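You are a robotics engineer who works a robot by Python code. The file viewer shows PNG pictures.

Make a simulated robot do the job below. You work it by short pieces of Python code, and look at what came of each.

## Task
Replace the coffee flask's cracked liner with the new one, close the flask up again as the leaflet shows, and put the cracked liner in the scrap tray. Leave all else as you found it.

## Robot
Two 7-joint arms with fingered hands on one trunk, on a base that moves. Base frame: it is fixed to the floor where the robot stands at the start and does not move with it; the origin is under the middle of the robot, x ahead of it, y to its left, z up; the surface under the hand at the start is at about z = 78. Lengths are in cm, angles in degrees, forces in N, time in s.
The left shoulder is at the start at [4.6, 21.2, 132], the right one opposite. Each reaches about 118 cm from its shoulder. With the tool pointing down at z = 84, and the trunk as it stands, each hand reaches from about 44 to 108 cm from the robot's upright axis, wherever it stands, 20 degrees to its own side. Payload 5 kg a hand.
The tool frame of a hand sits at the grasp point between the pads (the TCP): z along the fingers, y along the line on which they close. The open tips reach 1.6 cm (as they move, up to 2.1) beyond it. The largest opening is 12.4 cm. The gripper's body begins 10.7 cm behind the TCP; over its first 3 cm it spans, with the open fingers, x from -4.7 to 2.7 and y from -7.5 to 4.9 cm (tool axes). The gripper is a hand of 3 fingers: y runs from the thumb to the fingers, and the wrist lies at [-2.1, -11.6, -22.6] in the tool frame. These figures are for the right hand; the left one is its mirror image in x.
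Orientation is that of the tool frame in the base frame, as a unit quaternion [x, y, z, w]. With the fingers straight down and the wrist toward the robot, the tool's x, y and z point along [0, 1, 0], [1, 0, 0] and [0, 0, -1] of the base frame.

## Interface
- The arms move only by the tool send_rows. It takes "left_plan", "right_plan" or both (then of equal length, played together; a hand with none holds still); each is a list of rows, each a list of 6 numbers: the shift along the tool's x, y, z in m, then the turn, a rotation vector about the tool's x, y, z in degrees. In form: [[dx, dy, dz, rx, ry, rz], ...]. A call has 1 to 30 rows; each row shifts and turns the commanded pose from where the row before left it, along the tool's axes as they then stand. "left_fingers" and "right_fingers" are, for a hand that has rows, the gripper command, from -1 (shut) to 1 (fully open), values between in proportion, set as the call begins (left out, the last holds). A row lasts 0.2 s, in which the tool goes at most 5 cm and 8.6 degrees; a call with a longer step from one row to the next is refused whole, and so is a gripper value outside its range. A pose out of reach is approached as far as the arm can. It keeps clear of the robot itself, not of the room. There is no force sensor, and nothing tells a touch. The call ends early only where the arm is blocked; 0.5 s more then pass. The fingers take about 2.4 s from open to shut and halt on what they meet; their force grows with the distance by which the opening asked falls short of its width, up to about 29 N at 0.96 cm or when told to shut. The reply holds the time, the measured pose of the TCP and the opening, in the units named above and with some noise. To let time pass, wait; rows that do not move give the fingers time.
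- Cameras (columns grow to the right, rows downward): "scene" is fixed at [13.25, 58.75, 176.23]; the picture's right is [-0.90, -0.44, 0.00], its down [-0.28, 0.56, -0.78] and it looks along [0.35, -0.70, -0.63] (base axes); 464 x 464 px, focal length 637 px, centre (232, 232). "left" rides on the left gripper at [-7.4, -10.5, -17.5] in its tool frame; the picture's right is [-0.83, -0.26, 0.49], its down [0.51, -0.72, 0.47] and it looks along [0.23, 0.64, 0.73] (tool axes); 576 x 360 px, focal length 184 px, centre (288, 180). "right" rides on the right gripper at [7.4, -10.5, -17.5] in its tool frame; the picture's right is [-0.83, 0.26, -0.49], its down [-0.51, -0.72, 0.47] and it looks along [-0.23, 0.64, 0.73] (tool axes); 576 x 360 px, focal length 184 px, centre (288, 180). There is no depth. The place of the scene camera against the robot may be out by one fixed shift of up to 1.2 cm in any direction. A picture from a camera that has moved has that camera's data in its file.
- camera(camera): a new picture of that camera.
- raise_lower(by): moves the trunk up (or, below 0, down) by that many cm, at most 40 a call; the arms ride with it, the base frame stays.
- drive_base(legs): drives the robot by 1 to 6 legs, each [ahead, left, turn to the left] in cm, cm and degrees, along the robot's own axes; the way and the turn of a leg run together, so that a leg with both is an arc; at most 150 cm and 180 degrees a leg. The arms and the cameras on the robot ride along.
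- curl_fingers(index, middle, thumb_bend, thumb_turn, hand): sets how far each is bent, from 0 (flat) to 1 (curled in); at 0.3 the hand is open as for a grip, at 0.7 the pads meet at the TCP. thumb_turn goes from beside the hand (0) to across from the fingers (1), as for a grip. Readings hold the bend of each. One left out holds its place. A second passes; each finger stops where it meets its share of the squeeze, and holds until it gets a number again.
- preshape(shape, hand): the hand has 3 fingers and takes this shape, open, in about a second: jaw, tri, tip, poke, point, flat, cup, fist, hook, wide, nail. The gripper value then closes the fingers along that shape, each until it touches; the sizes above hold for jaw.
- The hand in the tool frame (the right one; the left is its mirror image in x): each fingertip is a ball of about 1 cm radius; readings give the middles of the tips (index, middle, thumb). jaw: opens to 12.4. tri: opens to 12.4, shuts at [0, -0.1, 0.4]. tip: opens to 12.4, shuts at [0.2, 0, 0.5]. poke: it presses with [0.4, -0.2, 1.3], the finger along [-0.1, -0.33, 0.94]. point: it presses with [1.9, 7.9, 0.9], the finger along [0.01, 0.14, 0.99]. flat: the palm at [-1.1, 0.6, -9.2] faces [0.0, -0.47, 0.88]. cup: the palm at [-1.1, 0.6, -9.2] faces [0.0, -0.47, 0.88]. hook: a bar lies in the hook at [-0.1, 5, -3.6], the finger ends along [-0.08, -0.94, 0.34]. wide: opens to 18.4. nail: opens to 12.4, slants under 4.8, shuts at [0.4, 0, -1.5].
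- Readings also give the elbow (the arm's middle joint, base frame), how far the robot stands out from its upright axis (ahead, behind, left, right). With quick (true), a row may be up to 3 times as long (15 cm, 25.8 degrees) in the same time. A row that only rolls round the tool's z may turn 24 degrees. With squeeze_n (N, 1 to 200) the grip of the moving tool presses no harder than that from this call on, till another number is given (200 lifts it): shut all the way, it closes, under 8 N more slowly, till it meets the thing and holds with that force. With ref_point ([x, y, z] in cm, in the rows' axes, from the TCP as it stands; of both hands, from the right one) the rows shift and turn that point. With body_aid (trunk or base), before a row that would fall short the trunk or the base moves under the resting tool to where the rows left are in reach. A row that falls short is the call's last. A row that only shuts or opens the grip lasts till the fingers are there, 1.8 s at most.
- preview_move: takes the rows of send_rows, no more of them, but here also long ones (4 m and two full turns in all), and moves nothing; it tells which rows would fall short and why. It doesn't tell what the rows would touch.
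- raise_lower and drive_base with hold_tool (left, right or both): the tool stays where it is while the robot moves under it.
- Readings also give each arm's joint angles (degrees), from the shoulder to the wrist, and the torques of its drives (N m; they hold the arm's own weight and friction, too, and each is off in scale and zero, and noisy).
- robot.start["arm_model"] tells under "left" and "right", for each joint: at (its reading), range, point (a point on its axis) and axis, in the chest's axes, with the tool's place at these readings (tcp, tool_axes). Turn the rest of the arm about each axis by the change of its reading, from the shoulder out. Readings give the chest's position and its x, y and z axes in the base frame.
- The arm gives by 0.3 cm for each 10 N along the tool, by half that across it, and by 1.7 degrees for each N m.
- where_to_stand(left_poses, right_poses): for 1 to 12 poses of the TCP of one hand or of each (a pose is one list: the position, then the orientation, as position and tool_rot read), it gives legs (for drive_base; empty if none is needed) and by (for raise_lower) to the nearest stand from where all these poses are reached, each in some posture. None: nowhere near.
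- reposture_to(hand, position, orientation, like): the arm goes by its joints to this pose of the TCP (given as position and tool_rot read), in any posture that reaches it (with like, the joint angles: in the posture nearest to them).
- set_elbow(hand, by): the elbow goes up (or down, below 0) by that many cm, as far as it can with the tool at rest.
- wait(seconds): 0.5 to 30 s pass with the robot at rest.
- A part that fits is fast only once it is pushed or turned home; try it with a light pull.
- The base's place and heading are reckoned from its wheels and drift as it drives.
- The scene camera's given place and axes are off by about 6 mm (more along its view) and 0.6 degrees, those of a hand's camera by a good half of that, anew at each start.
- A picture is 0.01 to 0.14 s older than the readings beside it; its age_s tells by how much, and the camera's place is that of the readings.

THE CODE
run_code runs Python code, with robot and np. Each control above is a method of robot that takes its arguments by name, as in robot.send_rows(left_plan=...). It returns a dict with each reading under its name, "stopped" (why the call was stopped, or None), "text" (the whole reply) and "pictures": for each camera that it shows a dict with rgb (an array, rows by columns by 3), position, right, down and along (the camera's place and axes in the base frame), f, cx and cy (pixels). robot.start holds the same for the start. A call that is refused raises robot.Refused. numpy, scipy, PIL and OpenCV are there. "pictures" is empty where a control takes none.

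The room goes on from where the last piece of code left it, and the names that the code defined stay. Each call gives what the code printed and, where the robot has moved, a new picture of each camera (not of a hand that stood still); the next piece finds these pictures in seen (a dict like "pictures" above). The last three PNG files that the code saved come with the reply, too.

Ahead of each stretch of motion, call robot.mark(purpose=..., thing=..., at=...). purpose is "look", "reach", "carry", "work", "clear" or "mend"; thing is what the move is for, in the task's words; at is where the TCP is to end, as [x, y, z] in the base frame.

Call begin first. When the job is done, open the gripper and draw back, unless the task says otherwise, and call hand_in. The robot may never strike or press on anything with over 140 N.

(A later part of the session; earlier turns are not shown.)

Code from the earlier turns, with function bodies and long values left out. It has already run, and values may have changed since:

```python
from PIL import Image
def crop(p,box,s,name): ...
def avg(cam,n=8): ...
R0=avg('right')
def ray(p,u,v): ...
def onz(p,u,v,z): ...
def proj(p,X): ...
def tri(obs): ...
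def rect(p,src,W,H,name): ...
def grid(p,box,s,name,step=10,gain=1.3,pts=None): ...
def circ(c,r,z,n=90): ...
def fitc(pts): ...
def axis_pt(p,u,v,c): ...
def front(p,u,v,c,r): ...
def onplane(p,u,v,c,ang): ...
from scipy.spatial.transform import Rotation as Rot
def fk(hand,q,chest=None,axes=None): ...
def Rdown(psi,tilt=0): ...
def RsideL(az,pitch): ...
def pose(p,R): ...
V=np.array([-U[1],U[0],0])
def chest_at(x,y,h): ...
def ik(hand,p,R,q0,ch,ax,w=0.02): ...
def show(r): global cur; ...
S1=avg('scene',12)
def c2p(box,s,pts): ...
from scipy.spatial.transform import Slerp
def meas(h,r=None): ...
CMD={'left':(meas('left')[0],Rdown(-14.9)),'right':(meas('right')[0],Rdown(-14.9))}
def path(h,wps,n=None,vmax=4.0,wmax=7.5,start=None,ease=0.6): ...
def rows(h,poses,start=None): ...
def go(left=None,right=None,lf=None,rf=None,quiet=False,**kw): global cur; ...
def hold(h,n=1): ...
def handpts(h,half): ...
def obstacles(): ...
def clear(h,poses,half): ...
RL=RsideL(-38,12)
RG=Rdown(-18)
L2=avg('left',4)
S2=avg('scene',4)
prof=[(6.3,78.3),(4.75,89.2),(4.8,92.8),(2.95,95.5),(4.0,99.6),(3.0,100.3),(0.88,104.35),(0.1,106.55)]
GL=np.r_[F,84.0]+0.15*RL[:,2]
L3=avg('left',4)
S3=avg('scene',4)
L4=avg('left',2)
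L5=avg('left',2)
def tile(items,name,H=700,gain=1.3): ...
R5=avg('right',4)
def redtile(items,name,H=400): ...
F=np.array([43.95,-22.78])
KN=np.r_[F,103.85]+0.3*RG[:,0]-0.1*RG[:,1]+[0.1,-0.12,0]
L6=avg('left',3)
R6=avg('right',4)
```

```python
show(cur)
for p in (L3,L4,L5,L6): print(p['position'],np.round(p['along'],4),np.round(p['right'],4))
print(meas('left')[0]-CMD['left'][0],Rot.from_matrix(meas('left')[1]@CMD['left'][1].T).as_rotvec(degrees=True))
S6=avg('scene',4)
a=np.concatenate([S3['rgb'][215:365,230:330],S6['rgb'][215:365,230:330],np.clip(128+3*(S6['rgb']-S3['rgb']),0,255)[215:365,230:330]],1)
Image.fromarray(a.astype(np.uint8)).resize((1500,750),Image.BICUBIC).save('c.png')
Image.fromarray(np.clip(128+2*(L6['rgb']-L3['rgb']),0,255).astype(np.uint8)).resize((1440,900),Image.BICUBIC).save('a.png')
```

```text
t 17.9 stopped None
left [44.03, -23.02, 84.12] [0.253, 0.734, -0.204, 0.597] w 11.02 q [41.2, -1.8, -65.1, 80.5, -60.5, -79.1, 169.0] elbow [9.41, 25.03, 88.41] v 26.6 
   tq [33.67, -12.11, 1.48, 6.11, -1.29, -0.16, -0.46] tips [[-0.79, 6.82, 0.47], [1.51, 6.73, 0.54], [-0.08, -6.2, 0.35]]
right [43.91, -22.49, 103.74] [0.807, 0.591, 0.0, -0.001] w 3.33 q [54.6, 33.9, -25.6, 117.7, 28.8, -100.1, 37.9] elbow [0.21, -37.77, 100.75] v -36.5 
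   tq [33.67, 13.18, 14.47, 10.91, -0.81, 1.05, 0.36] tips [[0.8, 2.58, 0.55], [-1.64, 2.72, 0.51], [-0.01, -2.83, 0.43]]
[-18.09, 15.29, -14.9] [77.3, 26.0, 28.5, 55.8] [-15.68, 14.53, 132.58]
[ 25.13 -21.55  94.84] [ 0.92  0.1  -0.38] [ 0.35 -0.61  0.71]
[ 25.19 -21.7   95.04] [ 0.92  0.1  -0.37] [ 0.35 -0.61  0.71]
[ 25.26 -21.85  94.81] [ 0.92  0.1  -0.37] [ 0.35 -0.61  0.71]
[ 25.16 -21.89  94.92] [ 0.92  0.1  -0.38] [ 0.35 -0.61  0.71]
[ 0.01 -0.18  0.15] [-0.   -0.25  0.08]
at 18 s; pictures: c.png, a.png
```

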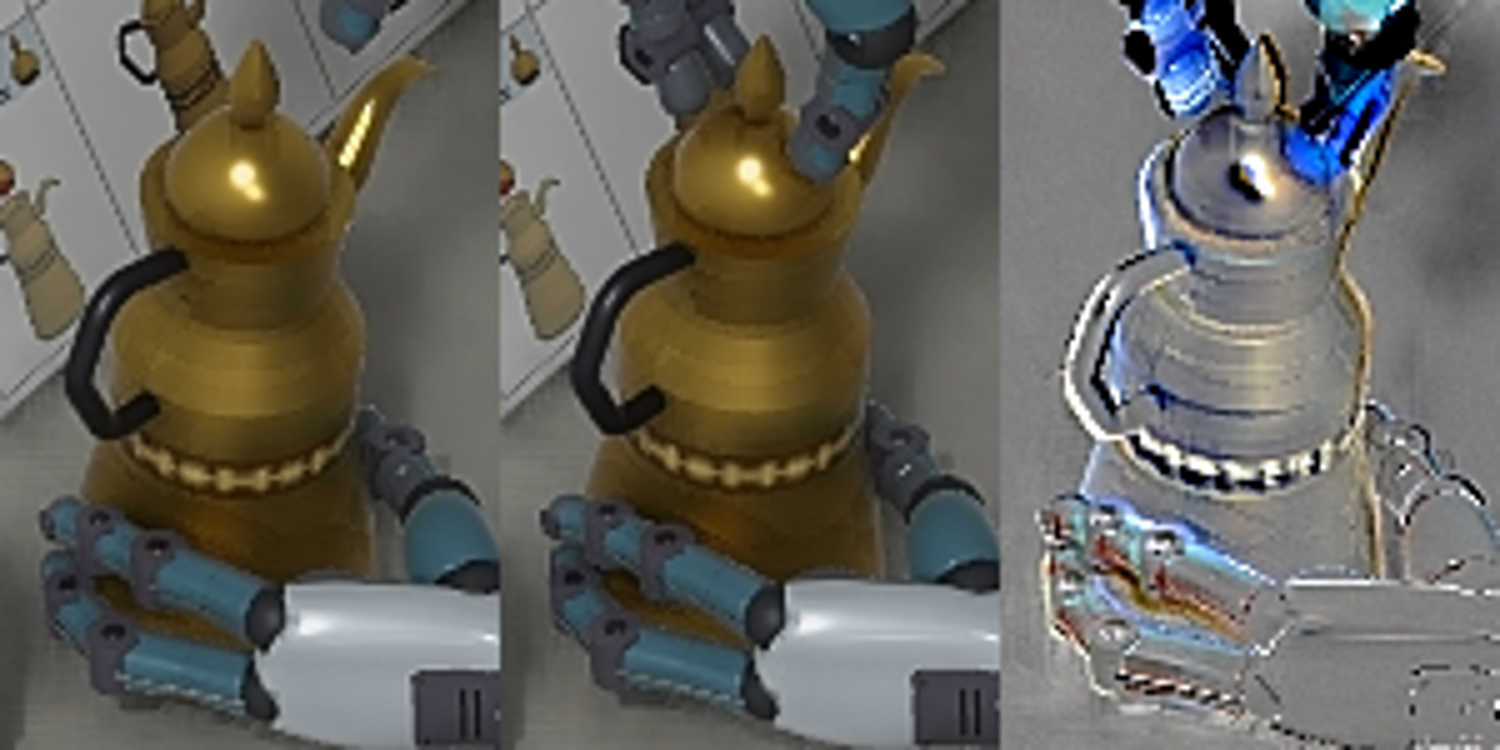

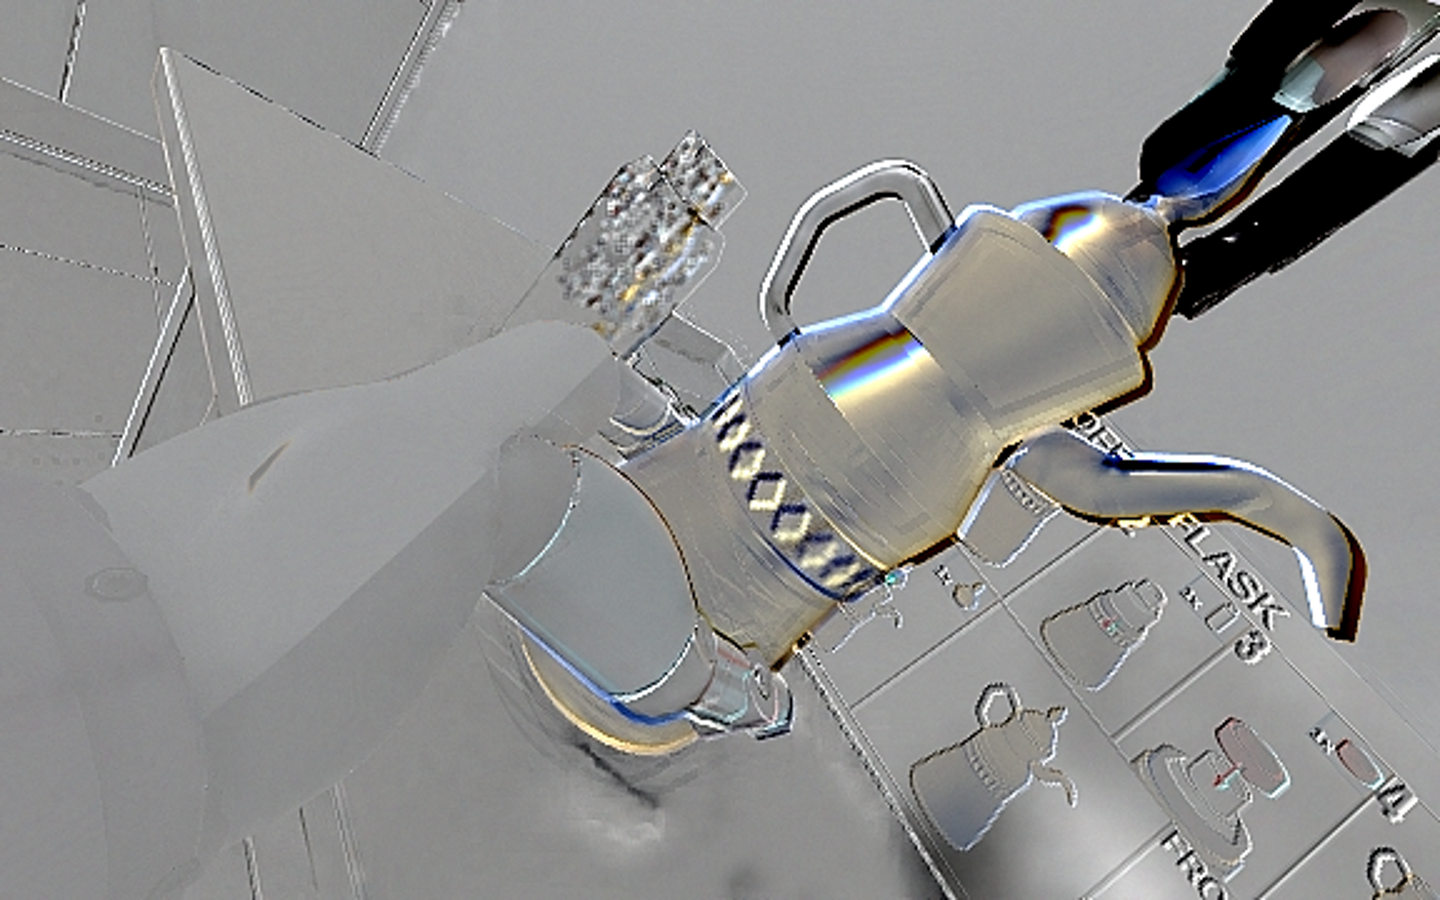

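```python
def avg(cam,n=6):
    ps=[robot.camera(camera=cam)['pictures'][cam] for i in range(n)]
    q=dict(ps[-1])
    for k in('rgb','position','right','down','along'): q[k]=np.mean([np.asarray(p[k],float) for p in ps],0)
    return q
def circum(r,h='right'):
    T=np.array(r[h+'_fingertips'])[:,:2]; A=2*(T[1:]-T[0]); b=(T[1:]**2).sum(1)-(T[0]**2).sum(); c=np.linalg.solve(A,b)
    p,R=meas(h,r); return c,np.linalg.norm(T[0]-c),p+R[:,:2]@c
GL2=GL+[0,0,-0.25]
KN=KN+[-0.05,-0.17,0.05]
robot.mark(purpose='work',thing='stopper',at=[float(v) for v in KN+[0,0,1.2]])
r=go(left=[(GL2,RL)],right=[(KN,RG)],lf=-1,squeeze_n=200)
r=go(right=hold('right'),rf=-1,squeeze_n=200); print(circum(r))
L7=avg('left',2)
r=go(right=path('right',[(KN+[0,0,1.0],RG)],n=3)); print(circum(r)); print(r['left_position'],r['left_joint torques'])
L8=avg('left',2)
tile([(L7,(340,0,576,220)),(L8,(340,0,576,220))],'a.png',H=750,gain=1.2)
```

```text
left at [ 43.93 -23.09  83.94] err [-0.09 -0.25  0.22] rot err [ 0.04 -0.34 -0.03] w 11.09 t 18.7
   q [41.1, -1.9, -65.1, 80.2, -60.7, -79.0, 169.1] elbow [9.19, 24.75, 88.4] v 26.3 
   tq [29.93, -9.24, 2.18, 4.47, -0.03, -0.37, -0.58] tips [[-0.87, 6.8, 0.51], [1.54, 6.84, 0.5], [-0.25, -6.13, 0.36]]
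right at [ 43.74 -22.67 103.86] err [-0.26  0.08 -0.04] rot err [0.   0.   0.43] w 3.33 t 18.7
   q [54.5, 34.0, -25.5, 117.7, 28.9, -100.1, 37.8] elbow [-0.26, -37.78, 100.83] v -36.6 
   tq [35.39, 10.76, 13.84, 11.09, -0.76, 0.85, 0.14] tips [[0.8, 2.58, 0.55], [-1.64, 2.72, 0.51], [-0.01, -2.83, 0.43]]
right at [ 43.9  -22.64 103.99] err [-0.1   0.11  0.09] rot err [-0.21 -0.29  0.43] w 0.95 t 20.2
   q [54.6, 34.1, -25.5, 117.8, 28.7, -99.9, 37.8] elbow [-0.26, -37.78, 100.83] v -36.6 
   tq [31.19, 12.14, 12.15, 10.92, -0.01, 0.35, 0.18] tips [[0.83, 1.39, 0.49], [-1.59, 1.65, 0.51], [0.14, -1.49, 0.37]]
(array([-0.52,  0.19]), np.float64(1.8073331518307398), array([ 43.92, -23.2 , 103.99]))
right at [ 43.93 -22.64 104.2 ] err [-0.07  0.11 -0.7 ] rot err [0.05 0.32 0.34] w 0.68 t 21.4
   q [55.1, 33.9, -25.4, 117.7, 29.2, -100.7, 37.7] elbow [0.09, -37.69, 101.31] v -36.4 
   tq [43.74, 11.55, 19.91, 14.6, -1.75, 2.54, 0.47] tips [[0.83, 1.39, 0.49], [-1.62, 1.26, 0.38], [0.1, -1.34, 0.33]]
(array([-0.34,  0.24]), np.float64(1.6390062471435003), array([ 44.06, -23.03, 104.2 ]))
[43.95, -23.03, 84.08] [30.02, -9.31, 1.67, 4.19, 0.33, -0.13, -0.6]
at 21 s; pictures: scene, right, a.png
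```

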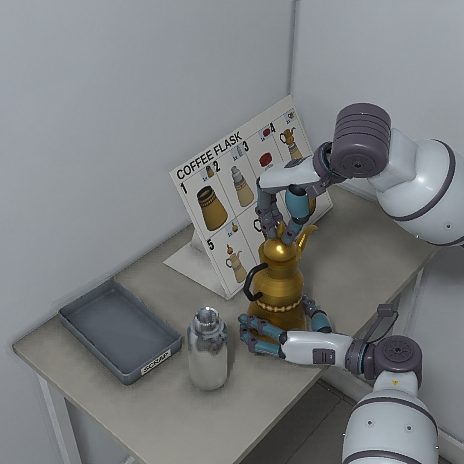

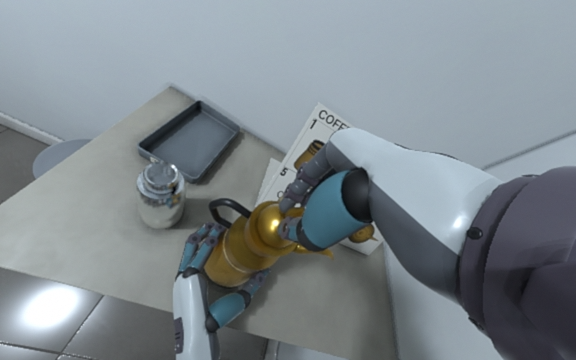

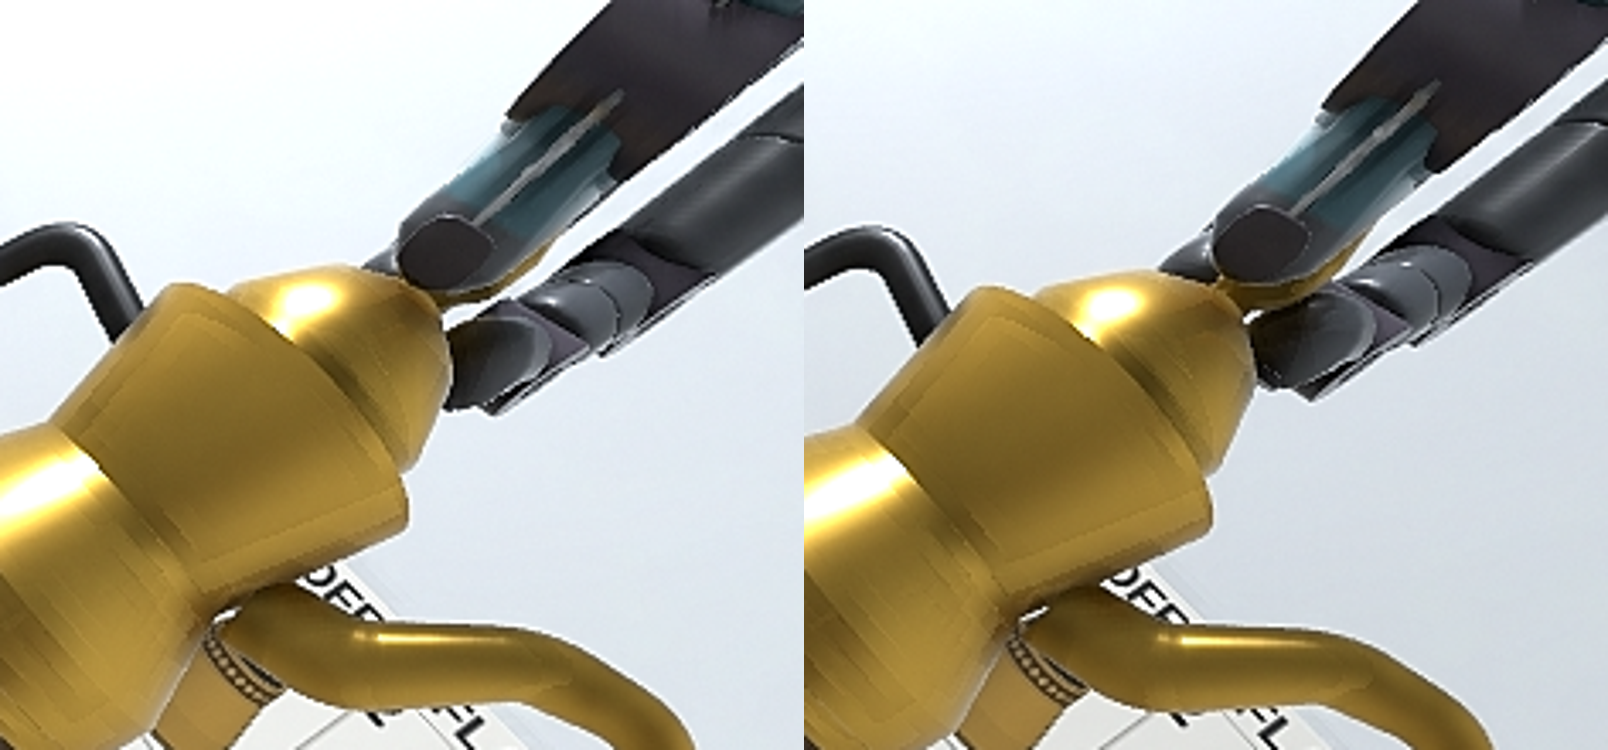

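```python
def spin(h,c,deg,dz=0,step=6,start=None):
    p,R=start or CMD[h]; n=max(1,int(np.ceil(abs(deg)/step))); out=[]; c=np.r_[c[:2],0]
    for i in range(1,n+1):
        Q=Rot.from_euler('z',deg*i/n,degrees=True).as_matrix(); out.append((c+Q@(p-c)+[0,0,dz*i/n],Q@R))
    return out
AX=np.array([44.0,-23.15])
robot.mark(purpose='work',thing='stopper',at=[float(v) for v in KN+[0,0,0.3]])
pl=[(KN+[0,0,0.35],RG)]
pl+=spin('right',AX,30,start=pl[-1])
r=go(right=pl); print(circum(r)); print(r['left_position'],r['left_joint torques'])
L9=avg('left',4)
tile([(L8,(340,0,576,220)),(L9,(340,0,576,220))],'a.png',H=750,gain=1.2)
```

```text
right at [ 43.63 -22.83 104.36] err [-0.17 -0.02  0.11] rot err [-0.54 -0.3   0.02] w 0.51 t 23.1
   q [55.0, 38.9, -23.5, 113.9, 49.4, -88.5, 11.2] elbow [-2.13, -40.73, 103.45] v -39.9 
   tq [34.53, 14.04, 15.05, 9.1, -0.58, 1.95, 0.48] tips [[1.06, 0.44, 0.27], [-1.64, 1.32, 0.34], [0.29, -0.52, 0.06]]
(array([-0.33,  0.76]), np.float64(1.4251025570160276), array([ 44.45, -22.99, 104.37]))
[44.06, -23.03, 83.94] [25.04, -10.17, -0.76, 3.45, 0.53, -0.35, -0.71]
at 23 s; pictures: scene, right, a.png
```

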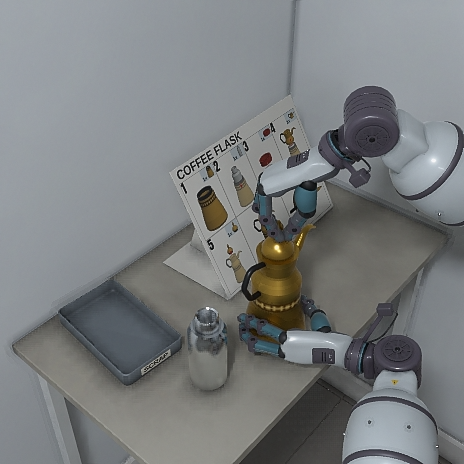

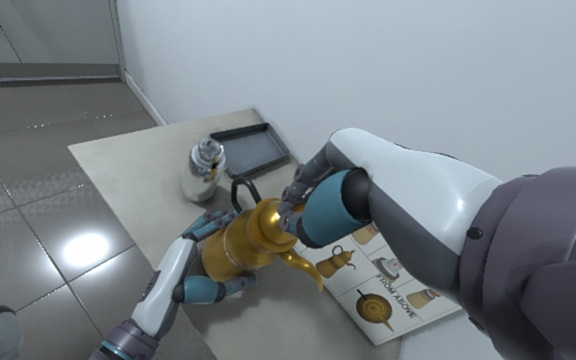

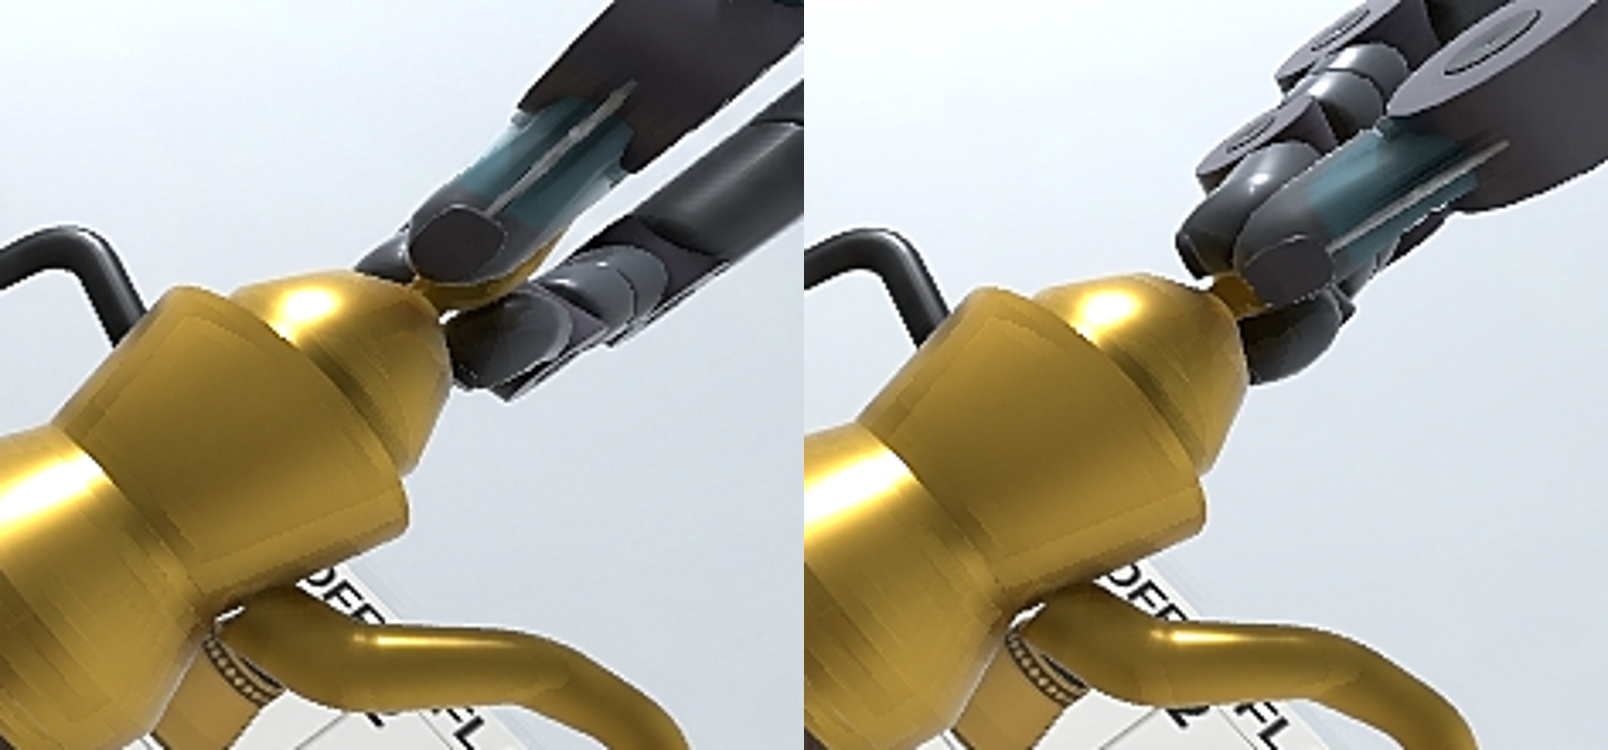

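```python
tile([(L8,(395,70,480,160)),(L9,(395,70,480,160))],'a.png',H=850,gain=1.2)
def sil_profile(p,c,zs,mask):
    out=[]
    o=p['position']; d=np.r_[c-o[:2]]; D=np.linalg.norm(d); d/=D; n=np.array([-d[1],d[0]])
    from scipy.ndimage import map_coordinates
    for z in zs:
        res=[]
        for sg in(1,-1):
            rr=np.arange(0,7,0.02); ok=0
            for r_ in rr:
                a=np.linspace(-0.9,0.9,19); P=np.c_[c+r_*(np.outer(np.cos(a),sg*n)+np.outer(np.sin(a),d)),np.full(19,z)]
                uv=proj(p,P); v=map_coordinates(mask,[uv[:,1]-0.5,uv[:,0]-0.5],order=1)
                if v.min()<0.5: break
            res.append(r_)
        out.append((z,res[0],res[1],(res[0]+res[1])/2))
    return np.array(out)
a=L2['rgb']; m=np.clip((a[...,0]-a[...,2]+5)/40,0,1); 
import scipy.ndimage as ndi
m=np.maximum(m,ndi.binary_erosion(ndi.binary_fill_holes(m>0.5)))
print(sil_profile(L2,np.array([43.9,-22.75]),np.arange(98.6,106.8,0.2),m))
```

```text
[[ 98.6    3.76   3.82   3.79]
 [ 98.8    3.78   3.86   3.82]
 [ 99.     3.8    3.9    3.85]
 [ 99.2    3.8    3.96   3.88]
 [ 99.4    3.8    4.     3.9 ]
 [ 99.6    3.76   4.02   3.89]
 [ 99.8    3.28   3.7    3.49]
 [100.     2.94   3.24   3.09]
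 [100.2    2.9    3.02   2.96]
 [100.4    2.9    2.98   2.94]
 [100.6    2.88   2.96   2.92]
 [100.8    2.84   2.92   2.88]
 [101.     2.72   2.78   2.75]
 [101.2    2.6    2.66   2.63]
 [101.4    2.48   2.52   2.5 ]
 [101.6    2.32   2.38   2.35]
 [101.8    2.18   2.24   2.21]
 [102.     2.06   2.1    2.08]
 [102.2    1.86   1.9    1.88]
 [102.4    1.56   1.6    1.58]
 [102.6    1.22   1.26   1.24]
 [102.8    0.88   0.92   0.9 ]
 [103.     0.58   0.62   0.6 ]
 [103.2    0.52   0.54   0.53]
 [103.4    0.54   0.58   0.56]
 [103.6    0.68   0.72   0.7 ]
 [103.8    0.84   0.86   0.85]
 [104.     0.92   0.94   0.93]
 [104.2    0.94   0.96   0.95]
 [104.4    0.94   0.96   0.95]
 [104.6    0.94   0.94   0.94]
 [104.8    0.92   0.9    0.91]
 [105.     0.84   0.82   0.83]
 [105.2    0.78   0.74   0.76]
 [105.4    0.7    0.66   0.68]
 [105.6    0.64   0.58   0.61]
 [105.8    0.54   0.5    0.52]
 [106.     0.46   0.42   0.44]
 [106.2    0.38   0.34   0.36]
 [106.4    0.3    0.26   0.28]
 [106.6    0.08   0.06   0.07]
 [106.8    0.     0.     0.  ]]
at 23 s; pictures: a.png
```

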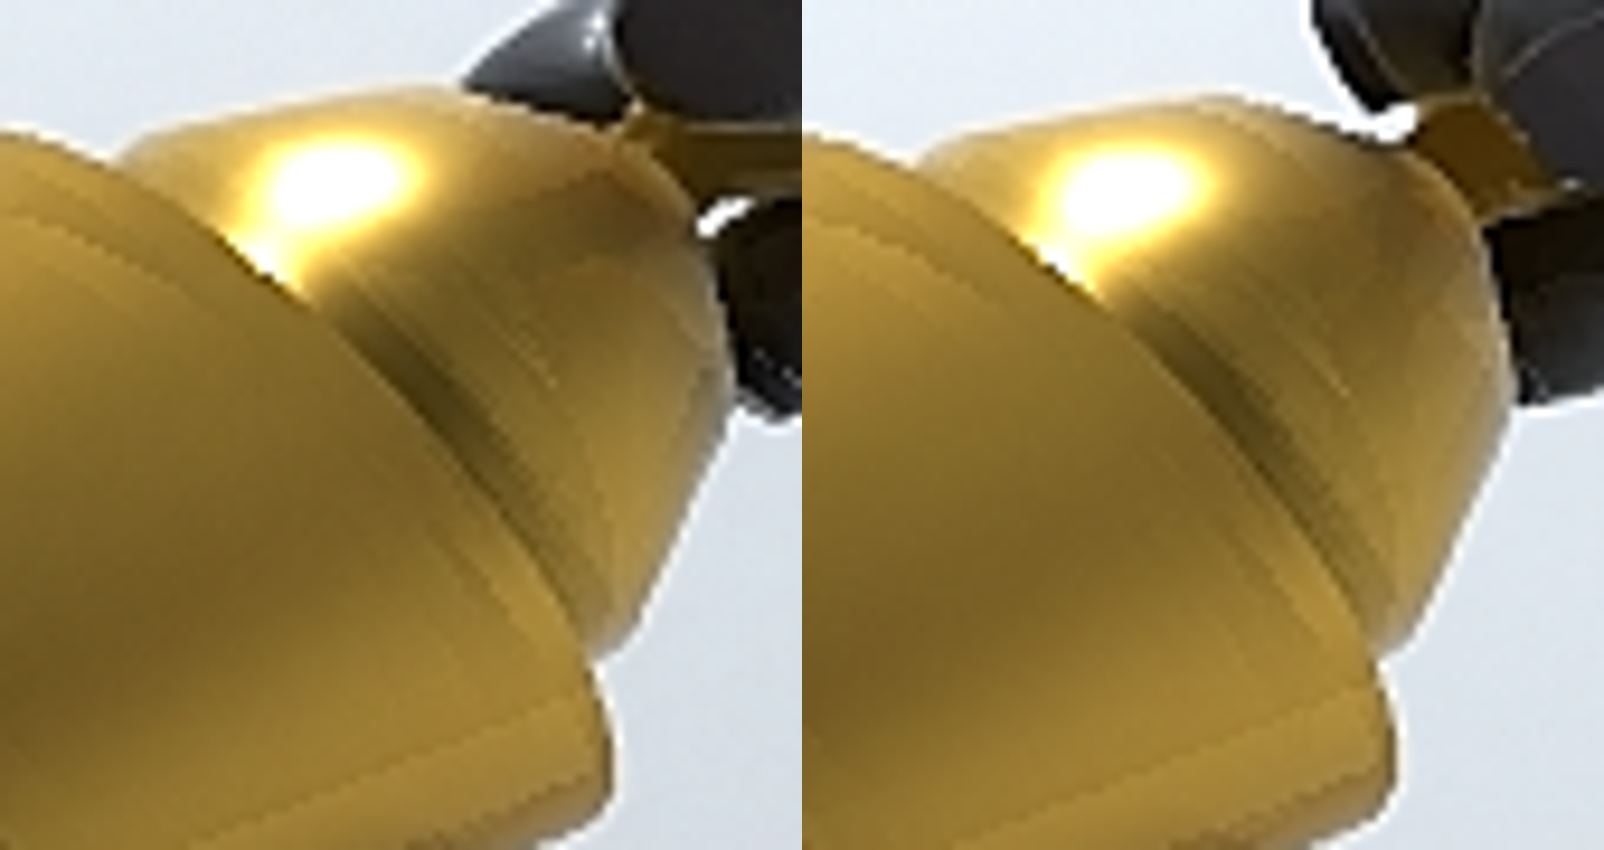

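```python
def goldmask(p):
    a=p['rgb']; m=np.clip((a[...,0]-a[...,2]+5)/40,0,1); return np.maximum(m,ndi.binary_erosion(ndi.binary_fill_holes(m>0.5)))
L9=avg('left',10)
print(L9['position'])
print(sil_profile(L9,np.array([43.95,-23.15]),np.arange(98.6,102.0,0.2),goldmask(L9)))
print(sil_profile(L3,np.array([43.9,-22.75]),np.arange(98.6,102.0,0.2),goldmask(L3)))
```

```text
[ 25.23 -21.75  94.95]
[[ 98.6    3.76   3.68   3.72]
 [ 98.8    3.78   3.68   3.73]
 [ 99.     3.8    3.72   3.76]
 [ 99.2    3.82   3.74   3.78]
 [ 99.4    3.86   3.78   3.82]
 [ 99.6    3.9    3.8    3.85]
 [ 99.8    3.9    3.8    3.85]
 [100.     3.58   3.48   3.53]
 [100.2    3.26   3.16   3.21]
 [100.4    3.04   2.94   2.99]
 [100.6    2.94   2.82   2.88]
 [100.8    2.88   2.78   2.83]
 [101.     2.78   2.68   2.73]
 [101.2    2.64   2.54   2.59]
 [101.4    2.52   2.4    2.46]
 [101.6    2.38   2.26   2.32]
 [101.8    2.24   2.12   2.18]
 [102.     2.1    1.96   2.03]]
[[ 98.6    3.9    3.72   3.81]
 [ 98.8    3.92   3.72   3.82]
 [ 99.     3.96   3.76   3.86]
 [ 99.2    3.98   3.78   3.88]
 [ 99.4    4.02   3.82   3.92]
 [ 99.6    4.06   3.84   3.95]
 [ 99.8    3.88   3.78   3.83]
 [100.     3.54   3.4    3.47]
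 [100.2    3.28   3.14   3.21]
 [100.4    3.12   2.92   3.02]
 [100.6    3.04   2.82   2.93]
 [100.8    3.02   2.78   2.9 ]
 [101.     2.9    2.68   2.79]
 [101.2    2.78   2.56   2.67]
 [101.4    2.64   2.42   2.53]
 [101.6    2.52   2.28   2.4 ]
 [101.8    2.38   2.12   2.25]
 [102.     2.24   1.98   2.11]]
at 23 s; pictures: none, as the robot has not moved
```

```python
F=np.array([44.1,-23.05])
RD=Rdown(-35)
DM=np.r_[F,101.15]+0.25*RD[:,0]+[0.12,-0.08,0]
robot.mark(purpose='mend',thing='stopper',at=[float(v) for v in DM])
mid=Slerp([0,1],Rot.from_matrix([CMD['right'][1],RD]))
pl=hold('right',2)+path('right',[(DM+[0,0,3.2],mid(0.6).as_matrix()),(DM+[0,0,1.2],RD),(DM,RD)],vmax=1.0)
r=go(right=pl,rf=0.3)
La=avg('left',3)
r=go(right=hold('right'),rf=-1); print(circum(r))
Lb=avg('left',3)
tile([(La,(340,0,576,220)),(Lb,(340,0,576,220))],'a.png',H=750,gain=1.2)
```

```text
right at [ 44.18 -23.   101.3 ] err [-0.18 -0.07  0.15] rot err [0.   0.   0.03] w 8.02 t 26.5
   q [54.0, 30.9, -28.6, 116.2, 17.4, -106.4, 51.2] elbow [0.63, -35.51, 99.69] v -34.2 
   tq [35.42, 10.44, 12.87, 12.4, -1.14, 0.96, 0.29] tips [[0.79, 5.04, 0.44], [-1.5, 4.95, 0.46], [0.06, -5.16, 0.34]]
right at [ 44.11 -23.02 101.32] err [-0.25 -0.09  0.17] rot err [-0.15  0.05 -0.08] w 4.7 t 28.7
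   q [54.0, 30.9, -28.7, 116.3, 17.2, -106.5, 51.3] elbow [0.63, -35.51, 99.69] v -34.2 
   tq [33.63, 9.69, 12.41, 9.81, -0.62, 0.71, 0.3] tips [[0.88, 3.47, 0.53], [-1.58, 2.93, 0.26], [-0.02, -3.78, 0.4]]
(array([ 0.39, -0.15]), np.float64(3.653102651758736), array([ 44.21, -22.62, 101.32]))
at 29 s; pictures: scene, right, a.png
```

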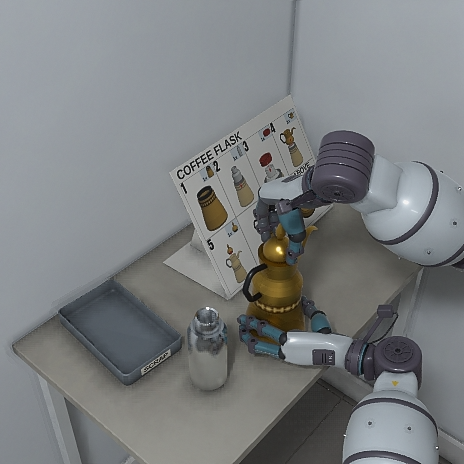

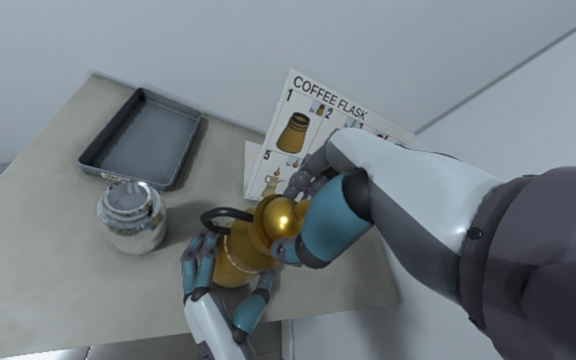

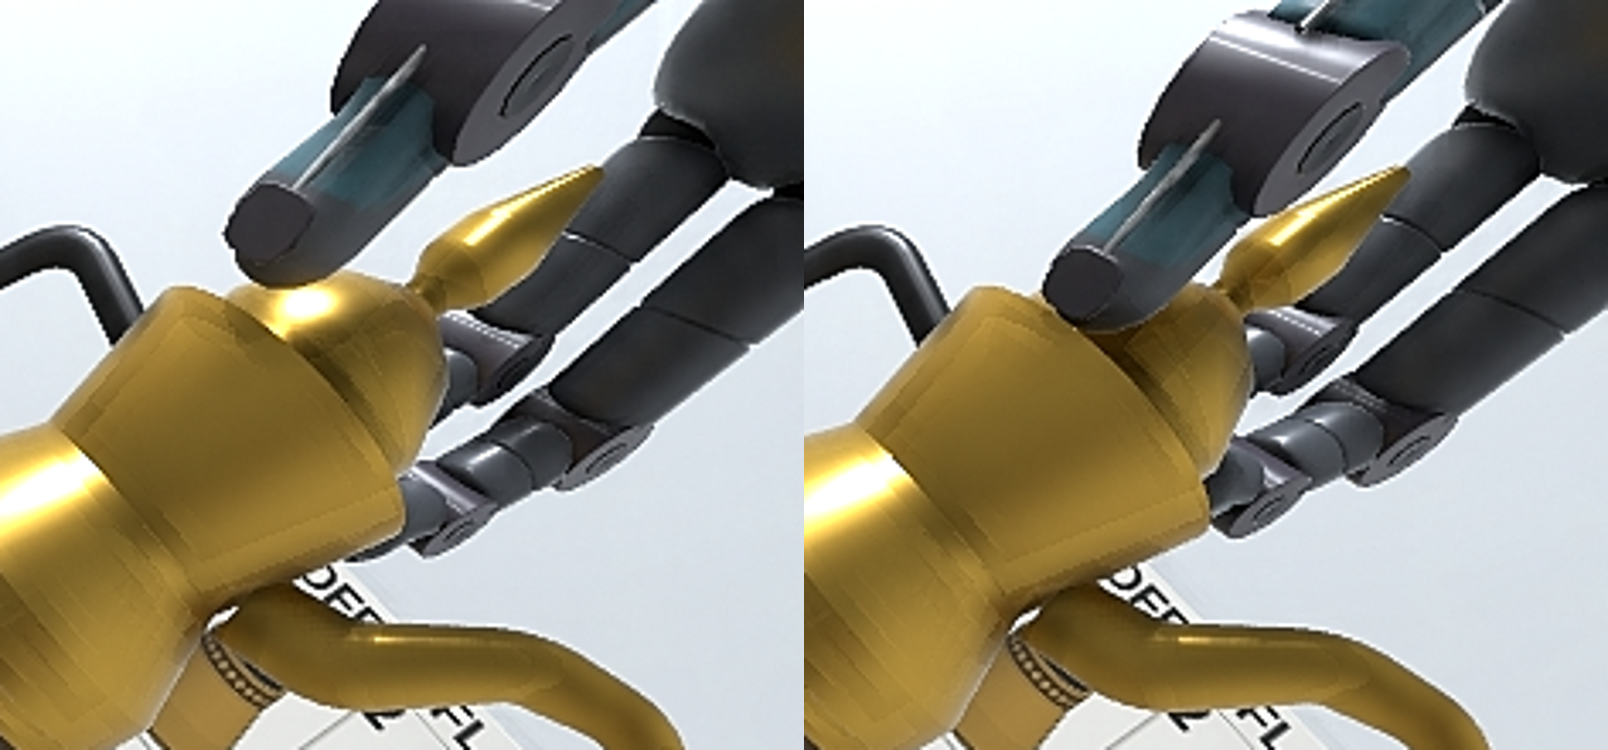

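```python
robot.mark(purpose='work',thing='stopper',at=[float(v) for v in DM])
AX=np.array([44.25,-22.95])
r=go(right=spin('right',AX,25,dz=-0.15,step=5)); print(circum(r)); print(r['left_position'],r['left_joint torques'],r['left_fingertips'])
Lc=avg('left',4)
tile([(Lb,(280,0,576,270)),(Lc,(280,0,576,270))],'a.png',H=750,gain=1.2)
tile([(Lb,(395,70,480,160)),(Lc,(395,70,480,160))],'b.png',H=850,gain=1.2)
```

```text
right at [ 44.16 -22.78 101.35] err [-0.18  0.1   0.35] rot err [-0.19 -0.31 -0.55] w 4.57 t 30.2
   q [52.9, 36.4, -26.6, 116.1, 32.5, -92.9, 32.5] elbow [-1.96, -38.93, 101.2] v -38.2 
   tq [29.4, 13.02, 12.09, 9.77, 0.16, 0.34, 0.08] tips [[0.84, 3.33, 0.55], [-1.65, 2.94, 0.4], [-0.04, -3.72, 0.27]]
(array([ 0.11, -0.16]), np.float64(3.5642807858618117), array([ 44.02, -22.64, 101.35]))
[43.94, -22.95, 84.04] [30.2, -10.58, -0.35, 5.83, -0.12, 0.02, -0.74] [[-0.96, 7.1, 0.41], [1.42, 6.9, 0.55], [-0.27, -5.98, 0.38]]
at 30 s; pictures: scene, right, a.png, b.png
```

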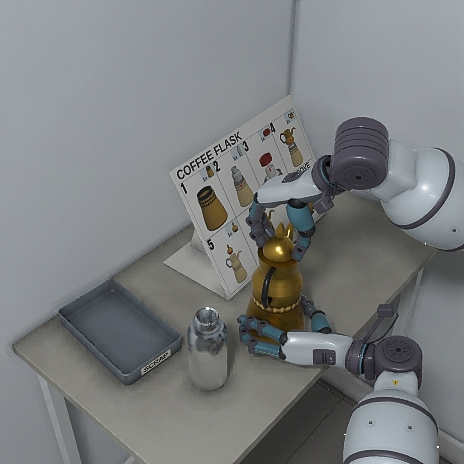

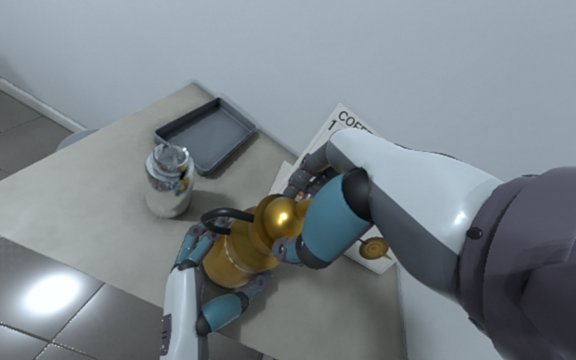

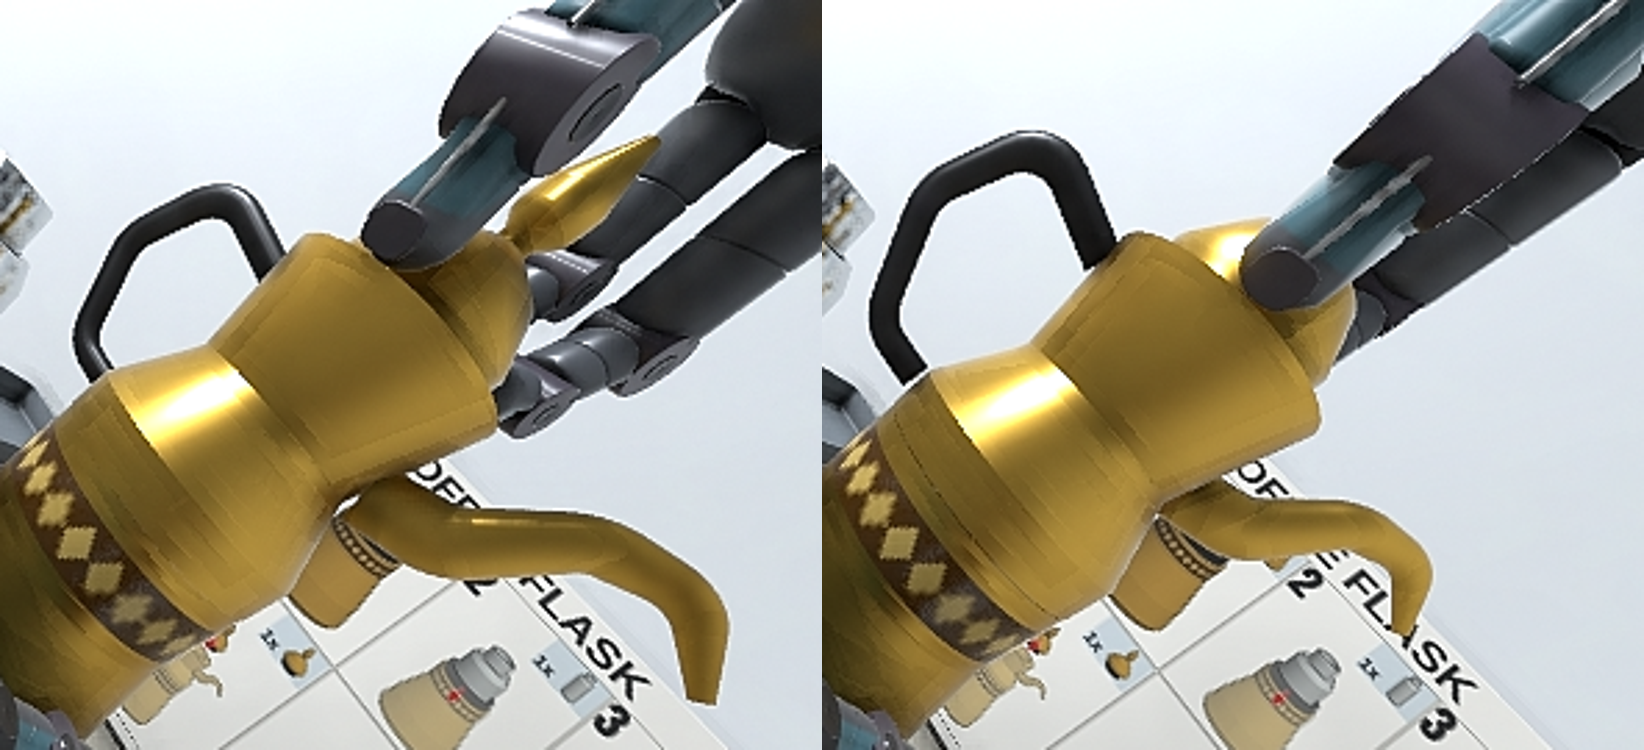

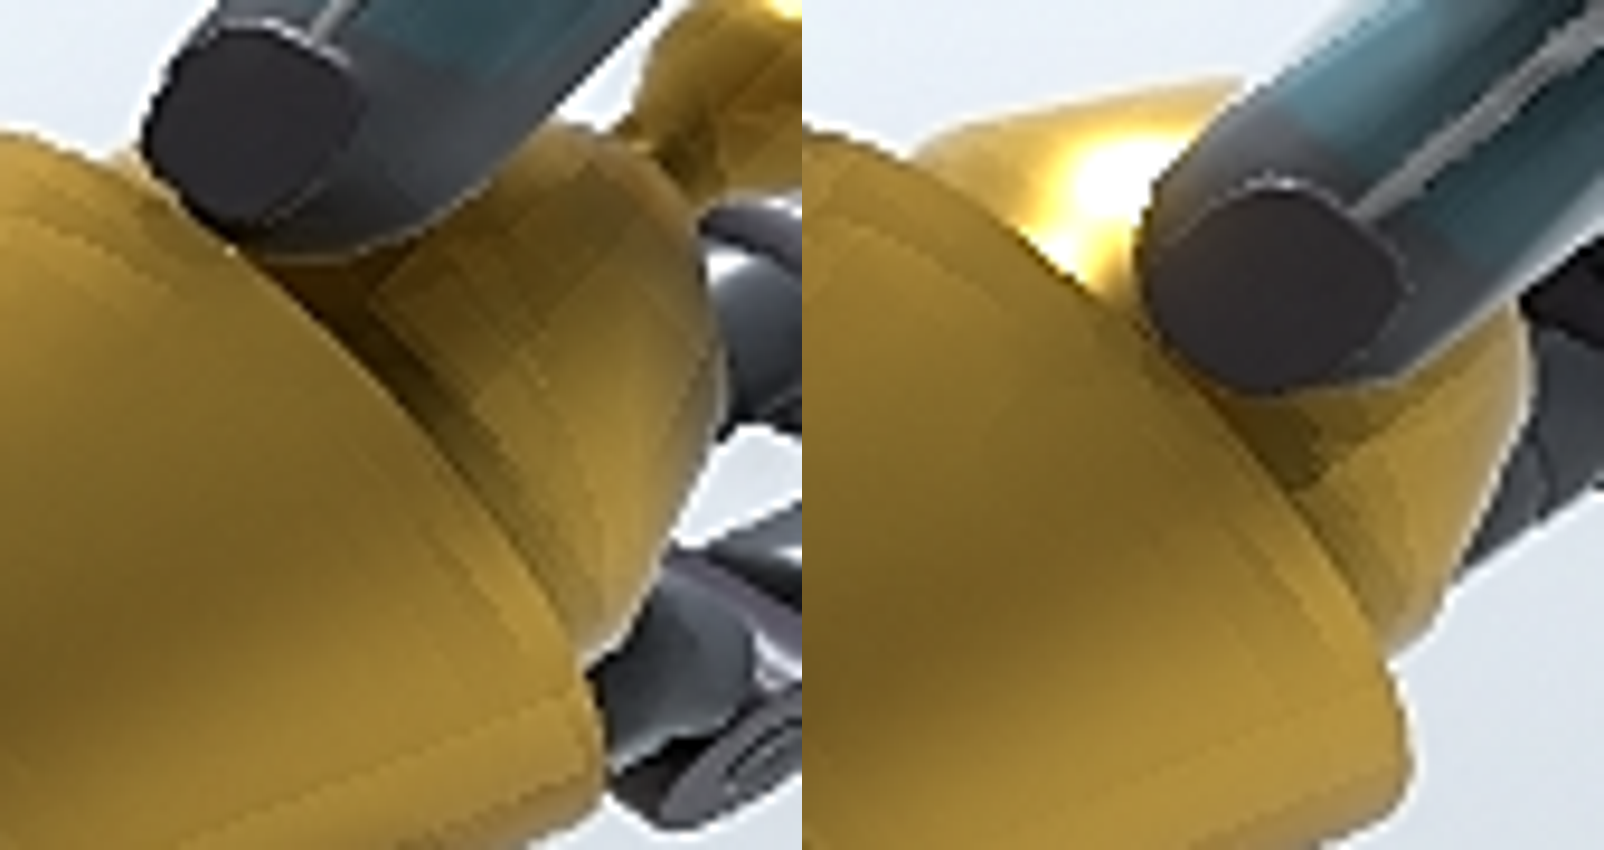

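```python
for d in (90,120,150,180):
    pv=robot.preview_move(right_plan=rows('right',spin('right',AX,d,step=d/15))); print(d,pv['text'][:300])
for d in (-40,-60,-80):
    pv=robot.preview_move(right_plan=rows('right',spin('right',AX,d,step=abs(d)/10))); print(d,pv['text'][:300])
ch,ax=cur['chest position'],cur['chest axes']
for rng in (range(-10,171,15),range(-10,-101,-15)):
    q=np.array(cur['right_joint angles'])
    for psi in rng:
        q,e,pts=ik('right',np.r_[F,100.5],Rdown(psi),q,ch,ax); print(psi,np.round(q),round(e,2),pts[3],round(pts[3]@V,1))
```

```text
90 every row is in reach
right fingertips at the last pose, as now bent (base frame): [[43.8, -19.4, 100.5], [46.2, -20.1, 100.6], [43.5, -26.4, 100.7]]
120 every row is in reach
right fingertips at the last pose, as now bent (base frame): [[42.1, -20.0, 100.5], [44.6, -19.5, 100.6], [45.5, -26.3, 100.7]]
150 every row is in reach
right fingertips at the last pose, as now bent (base frame): [[41.0, -21.5, 100.5], [42.8, -19.8, 100.6], [47.0, -25.3, 100.7]]
180 every row is in reach
right fingertips at the last pose, as now bent (base frame): [[40.7, -23.3, 100.5], [41.4, -20.9, 100.6], [47.8, -23.5, 100.7]]
-40 every row is in reach
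right fingertips at the last pose, as now bent (base frame): [[47.1, -24.9, 100.5], [45.0, -26.3, 100.6], [41.9, -20.2, 100.7]]
-60 every row is in reach
right fingertips at the last pose, as now bent (base frame): [[46.3, -25.8, 100.5], [43.8, -26.3, 100.6], [42.9, -19.5, 100.7]]
-80 every row is in reach
right fingertips at the last pose, as now bent (base frame): [[45.2, -26.3, 100.5], [42.7, -26.0, 100.6], [44.2, -19.3, 100.7]]
-10 [ 52.  37. -26. 116.  33. -92.  32.] 0.0 [ -2.74 -38.97 101.08] -38.4
5 [ 52.  39. -25. 113.  44. -86.  18.] 0.0 [ -3.62 -40.29 102.05] -39.9
20 [ 53.  40. -25. 110.  54. -83.   2.] 0.0 [ -3.64 -41.05 102.92] -40.6
35 [ 55.  40. -25. 106.  65. -83. -15.] 0.0 [ -2.77 -41.24 103.65] -40.6
50 [ 57.  39. -25. 101.  73. -86. -30.] 0.0 [ -1.13 -40.99 104.36] -39.9
65 [ 61.  37. -27.  95.  80. -92. -45.] 0.0 [  1.04 -40.44 105.2 ] -38.9
80 [ 64.  36. -29.  90.  85. -99. -59.] 0.0 [  3.49 -39.67 106.23] -37.5
95 [  67.   34.  -31.   85.   89. -106.  -72.] 0.0 [  6.   -38.74 107.43] -36.0
110 [  71.   32.  -35.   80.   90. -113.  -84.] 0.0 [  8.38 -37.73 108.72] -34.4
125 [  78.   33.  -47.   77.   97. -115.  -97.] 0.0 [ 10.06 -38.95 112.82] -35.1
140 [  86.   35.  -62.   74.  103. -115. -111.] 0.0 [ 11.76 -39.97 117.95] -35.7
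155 [  94.   34.  -77.   74.  107. -115. -125.] 0.0 [ 13.46 -40.01 122.73] -35.3
170 [ 101.   33.  -89.   74.  108. -115. -139.] 0.0 [ 14.9  -39.43 126.66] -34.4
-10 [ 52.  37. -26. 116.  33. -92.  32.] 0.0 [ -2.74 -38.97 101.08] -38.4
-25 [  53.   33.  -28.  116.   23. -100.   44.] 0.0 [ -1.14 -37.    99.99] -36.1
-40 [  54.   30.  -29.  116.   14. -108.   55.] 0.0 [  0.91 -34.77  99.17] -33.4
-55 [  61.   34.  -40.  114.   17. -115.   75.] 0.0 [  3.16 -37.79 103.7 ] -35.8
-70 [  82.   42.  -68.  110.   37. -115.  108.] 0.0 [  6.71 -43.42 116.43] -40.3
-85 [  96.   40.  -85.  106.   52. -115.  129.] 0.0 [  9.98 -43.36 123.92] -39.4
-100 [ 104.   38.  -94.  101.   65. -115.  146.] 0.0 [ 12.49 -41.97 128.32] -37.4
at 30 s; pictures: scene
```

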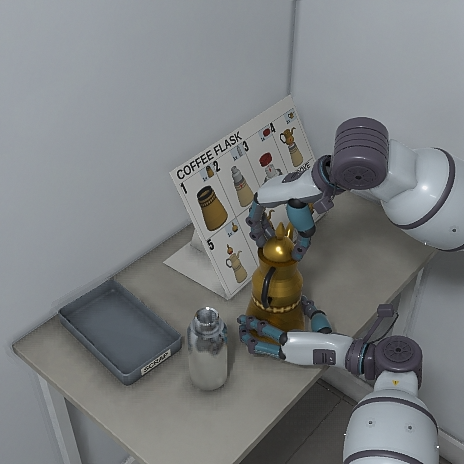

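```python
robot.mark(purpose='work',thing="flask's top",at=[float(v) for v in DM])
AX=np.array([44.25,-22.95])
r=go(right=spin('right',AX,65,dz=0.33,step=8)); print(circum(r)); print(r['left_position'],r['left_joint torques'],r['left_fingertips'])
Ld=avg('left',4)
tile([(Lc,(260,0,576,270)),(Ld,(260,0,576,270))],'a.png',H=750,gain=1.2)
tile([(Lc,(290,130,390,240)),(Ld,(290,130,390,240))],'b.png',H=850,gain=1.2)
```

```text
right at [ 44.12 -22.77 101.41] err [-0.11  0.07  0.08] rot err [ 0.01 -0.36 -0.28] w 4.45 t 32.3
   q [59.9, 39.9, -27.5, 99.6, 77.5, -86.5, -34.1] elbow [-0.21, -41.95, 105.8] v -40.6 
   tq [35.24, 15.74, 15.58, 11.75, 0.72, -0.1, 0.41] tips [[0.82, 3.26, 0.52], [-1.48, 2.96, 0.32], [-0.03, -3.62, 0.31]]
(array([ 0.09, -0.14]), np.float64(3.4793728061317974), array([ 43.96, -22.83, 101.41]))
[43.81, -22.94, 83.97] [31.6, -10.41, 1.65, 4.48, -0.12, 0.01, -0.77] [[-0.84, 7.03, 0.34], [1.5, 6.88, 0.4], [-0.27, -5.98, 0.38]]
at 32 s; pictures: scene, right, a.png, b.png
```

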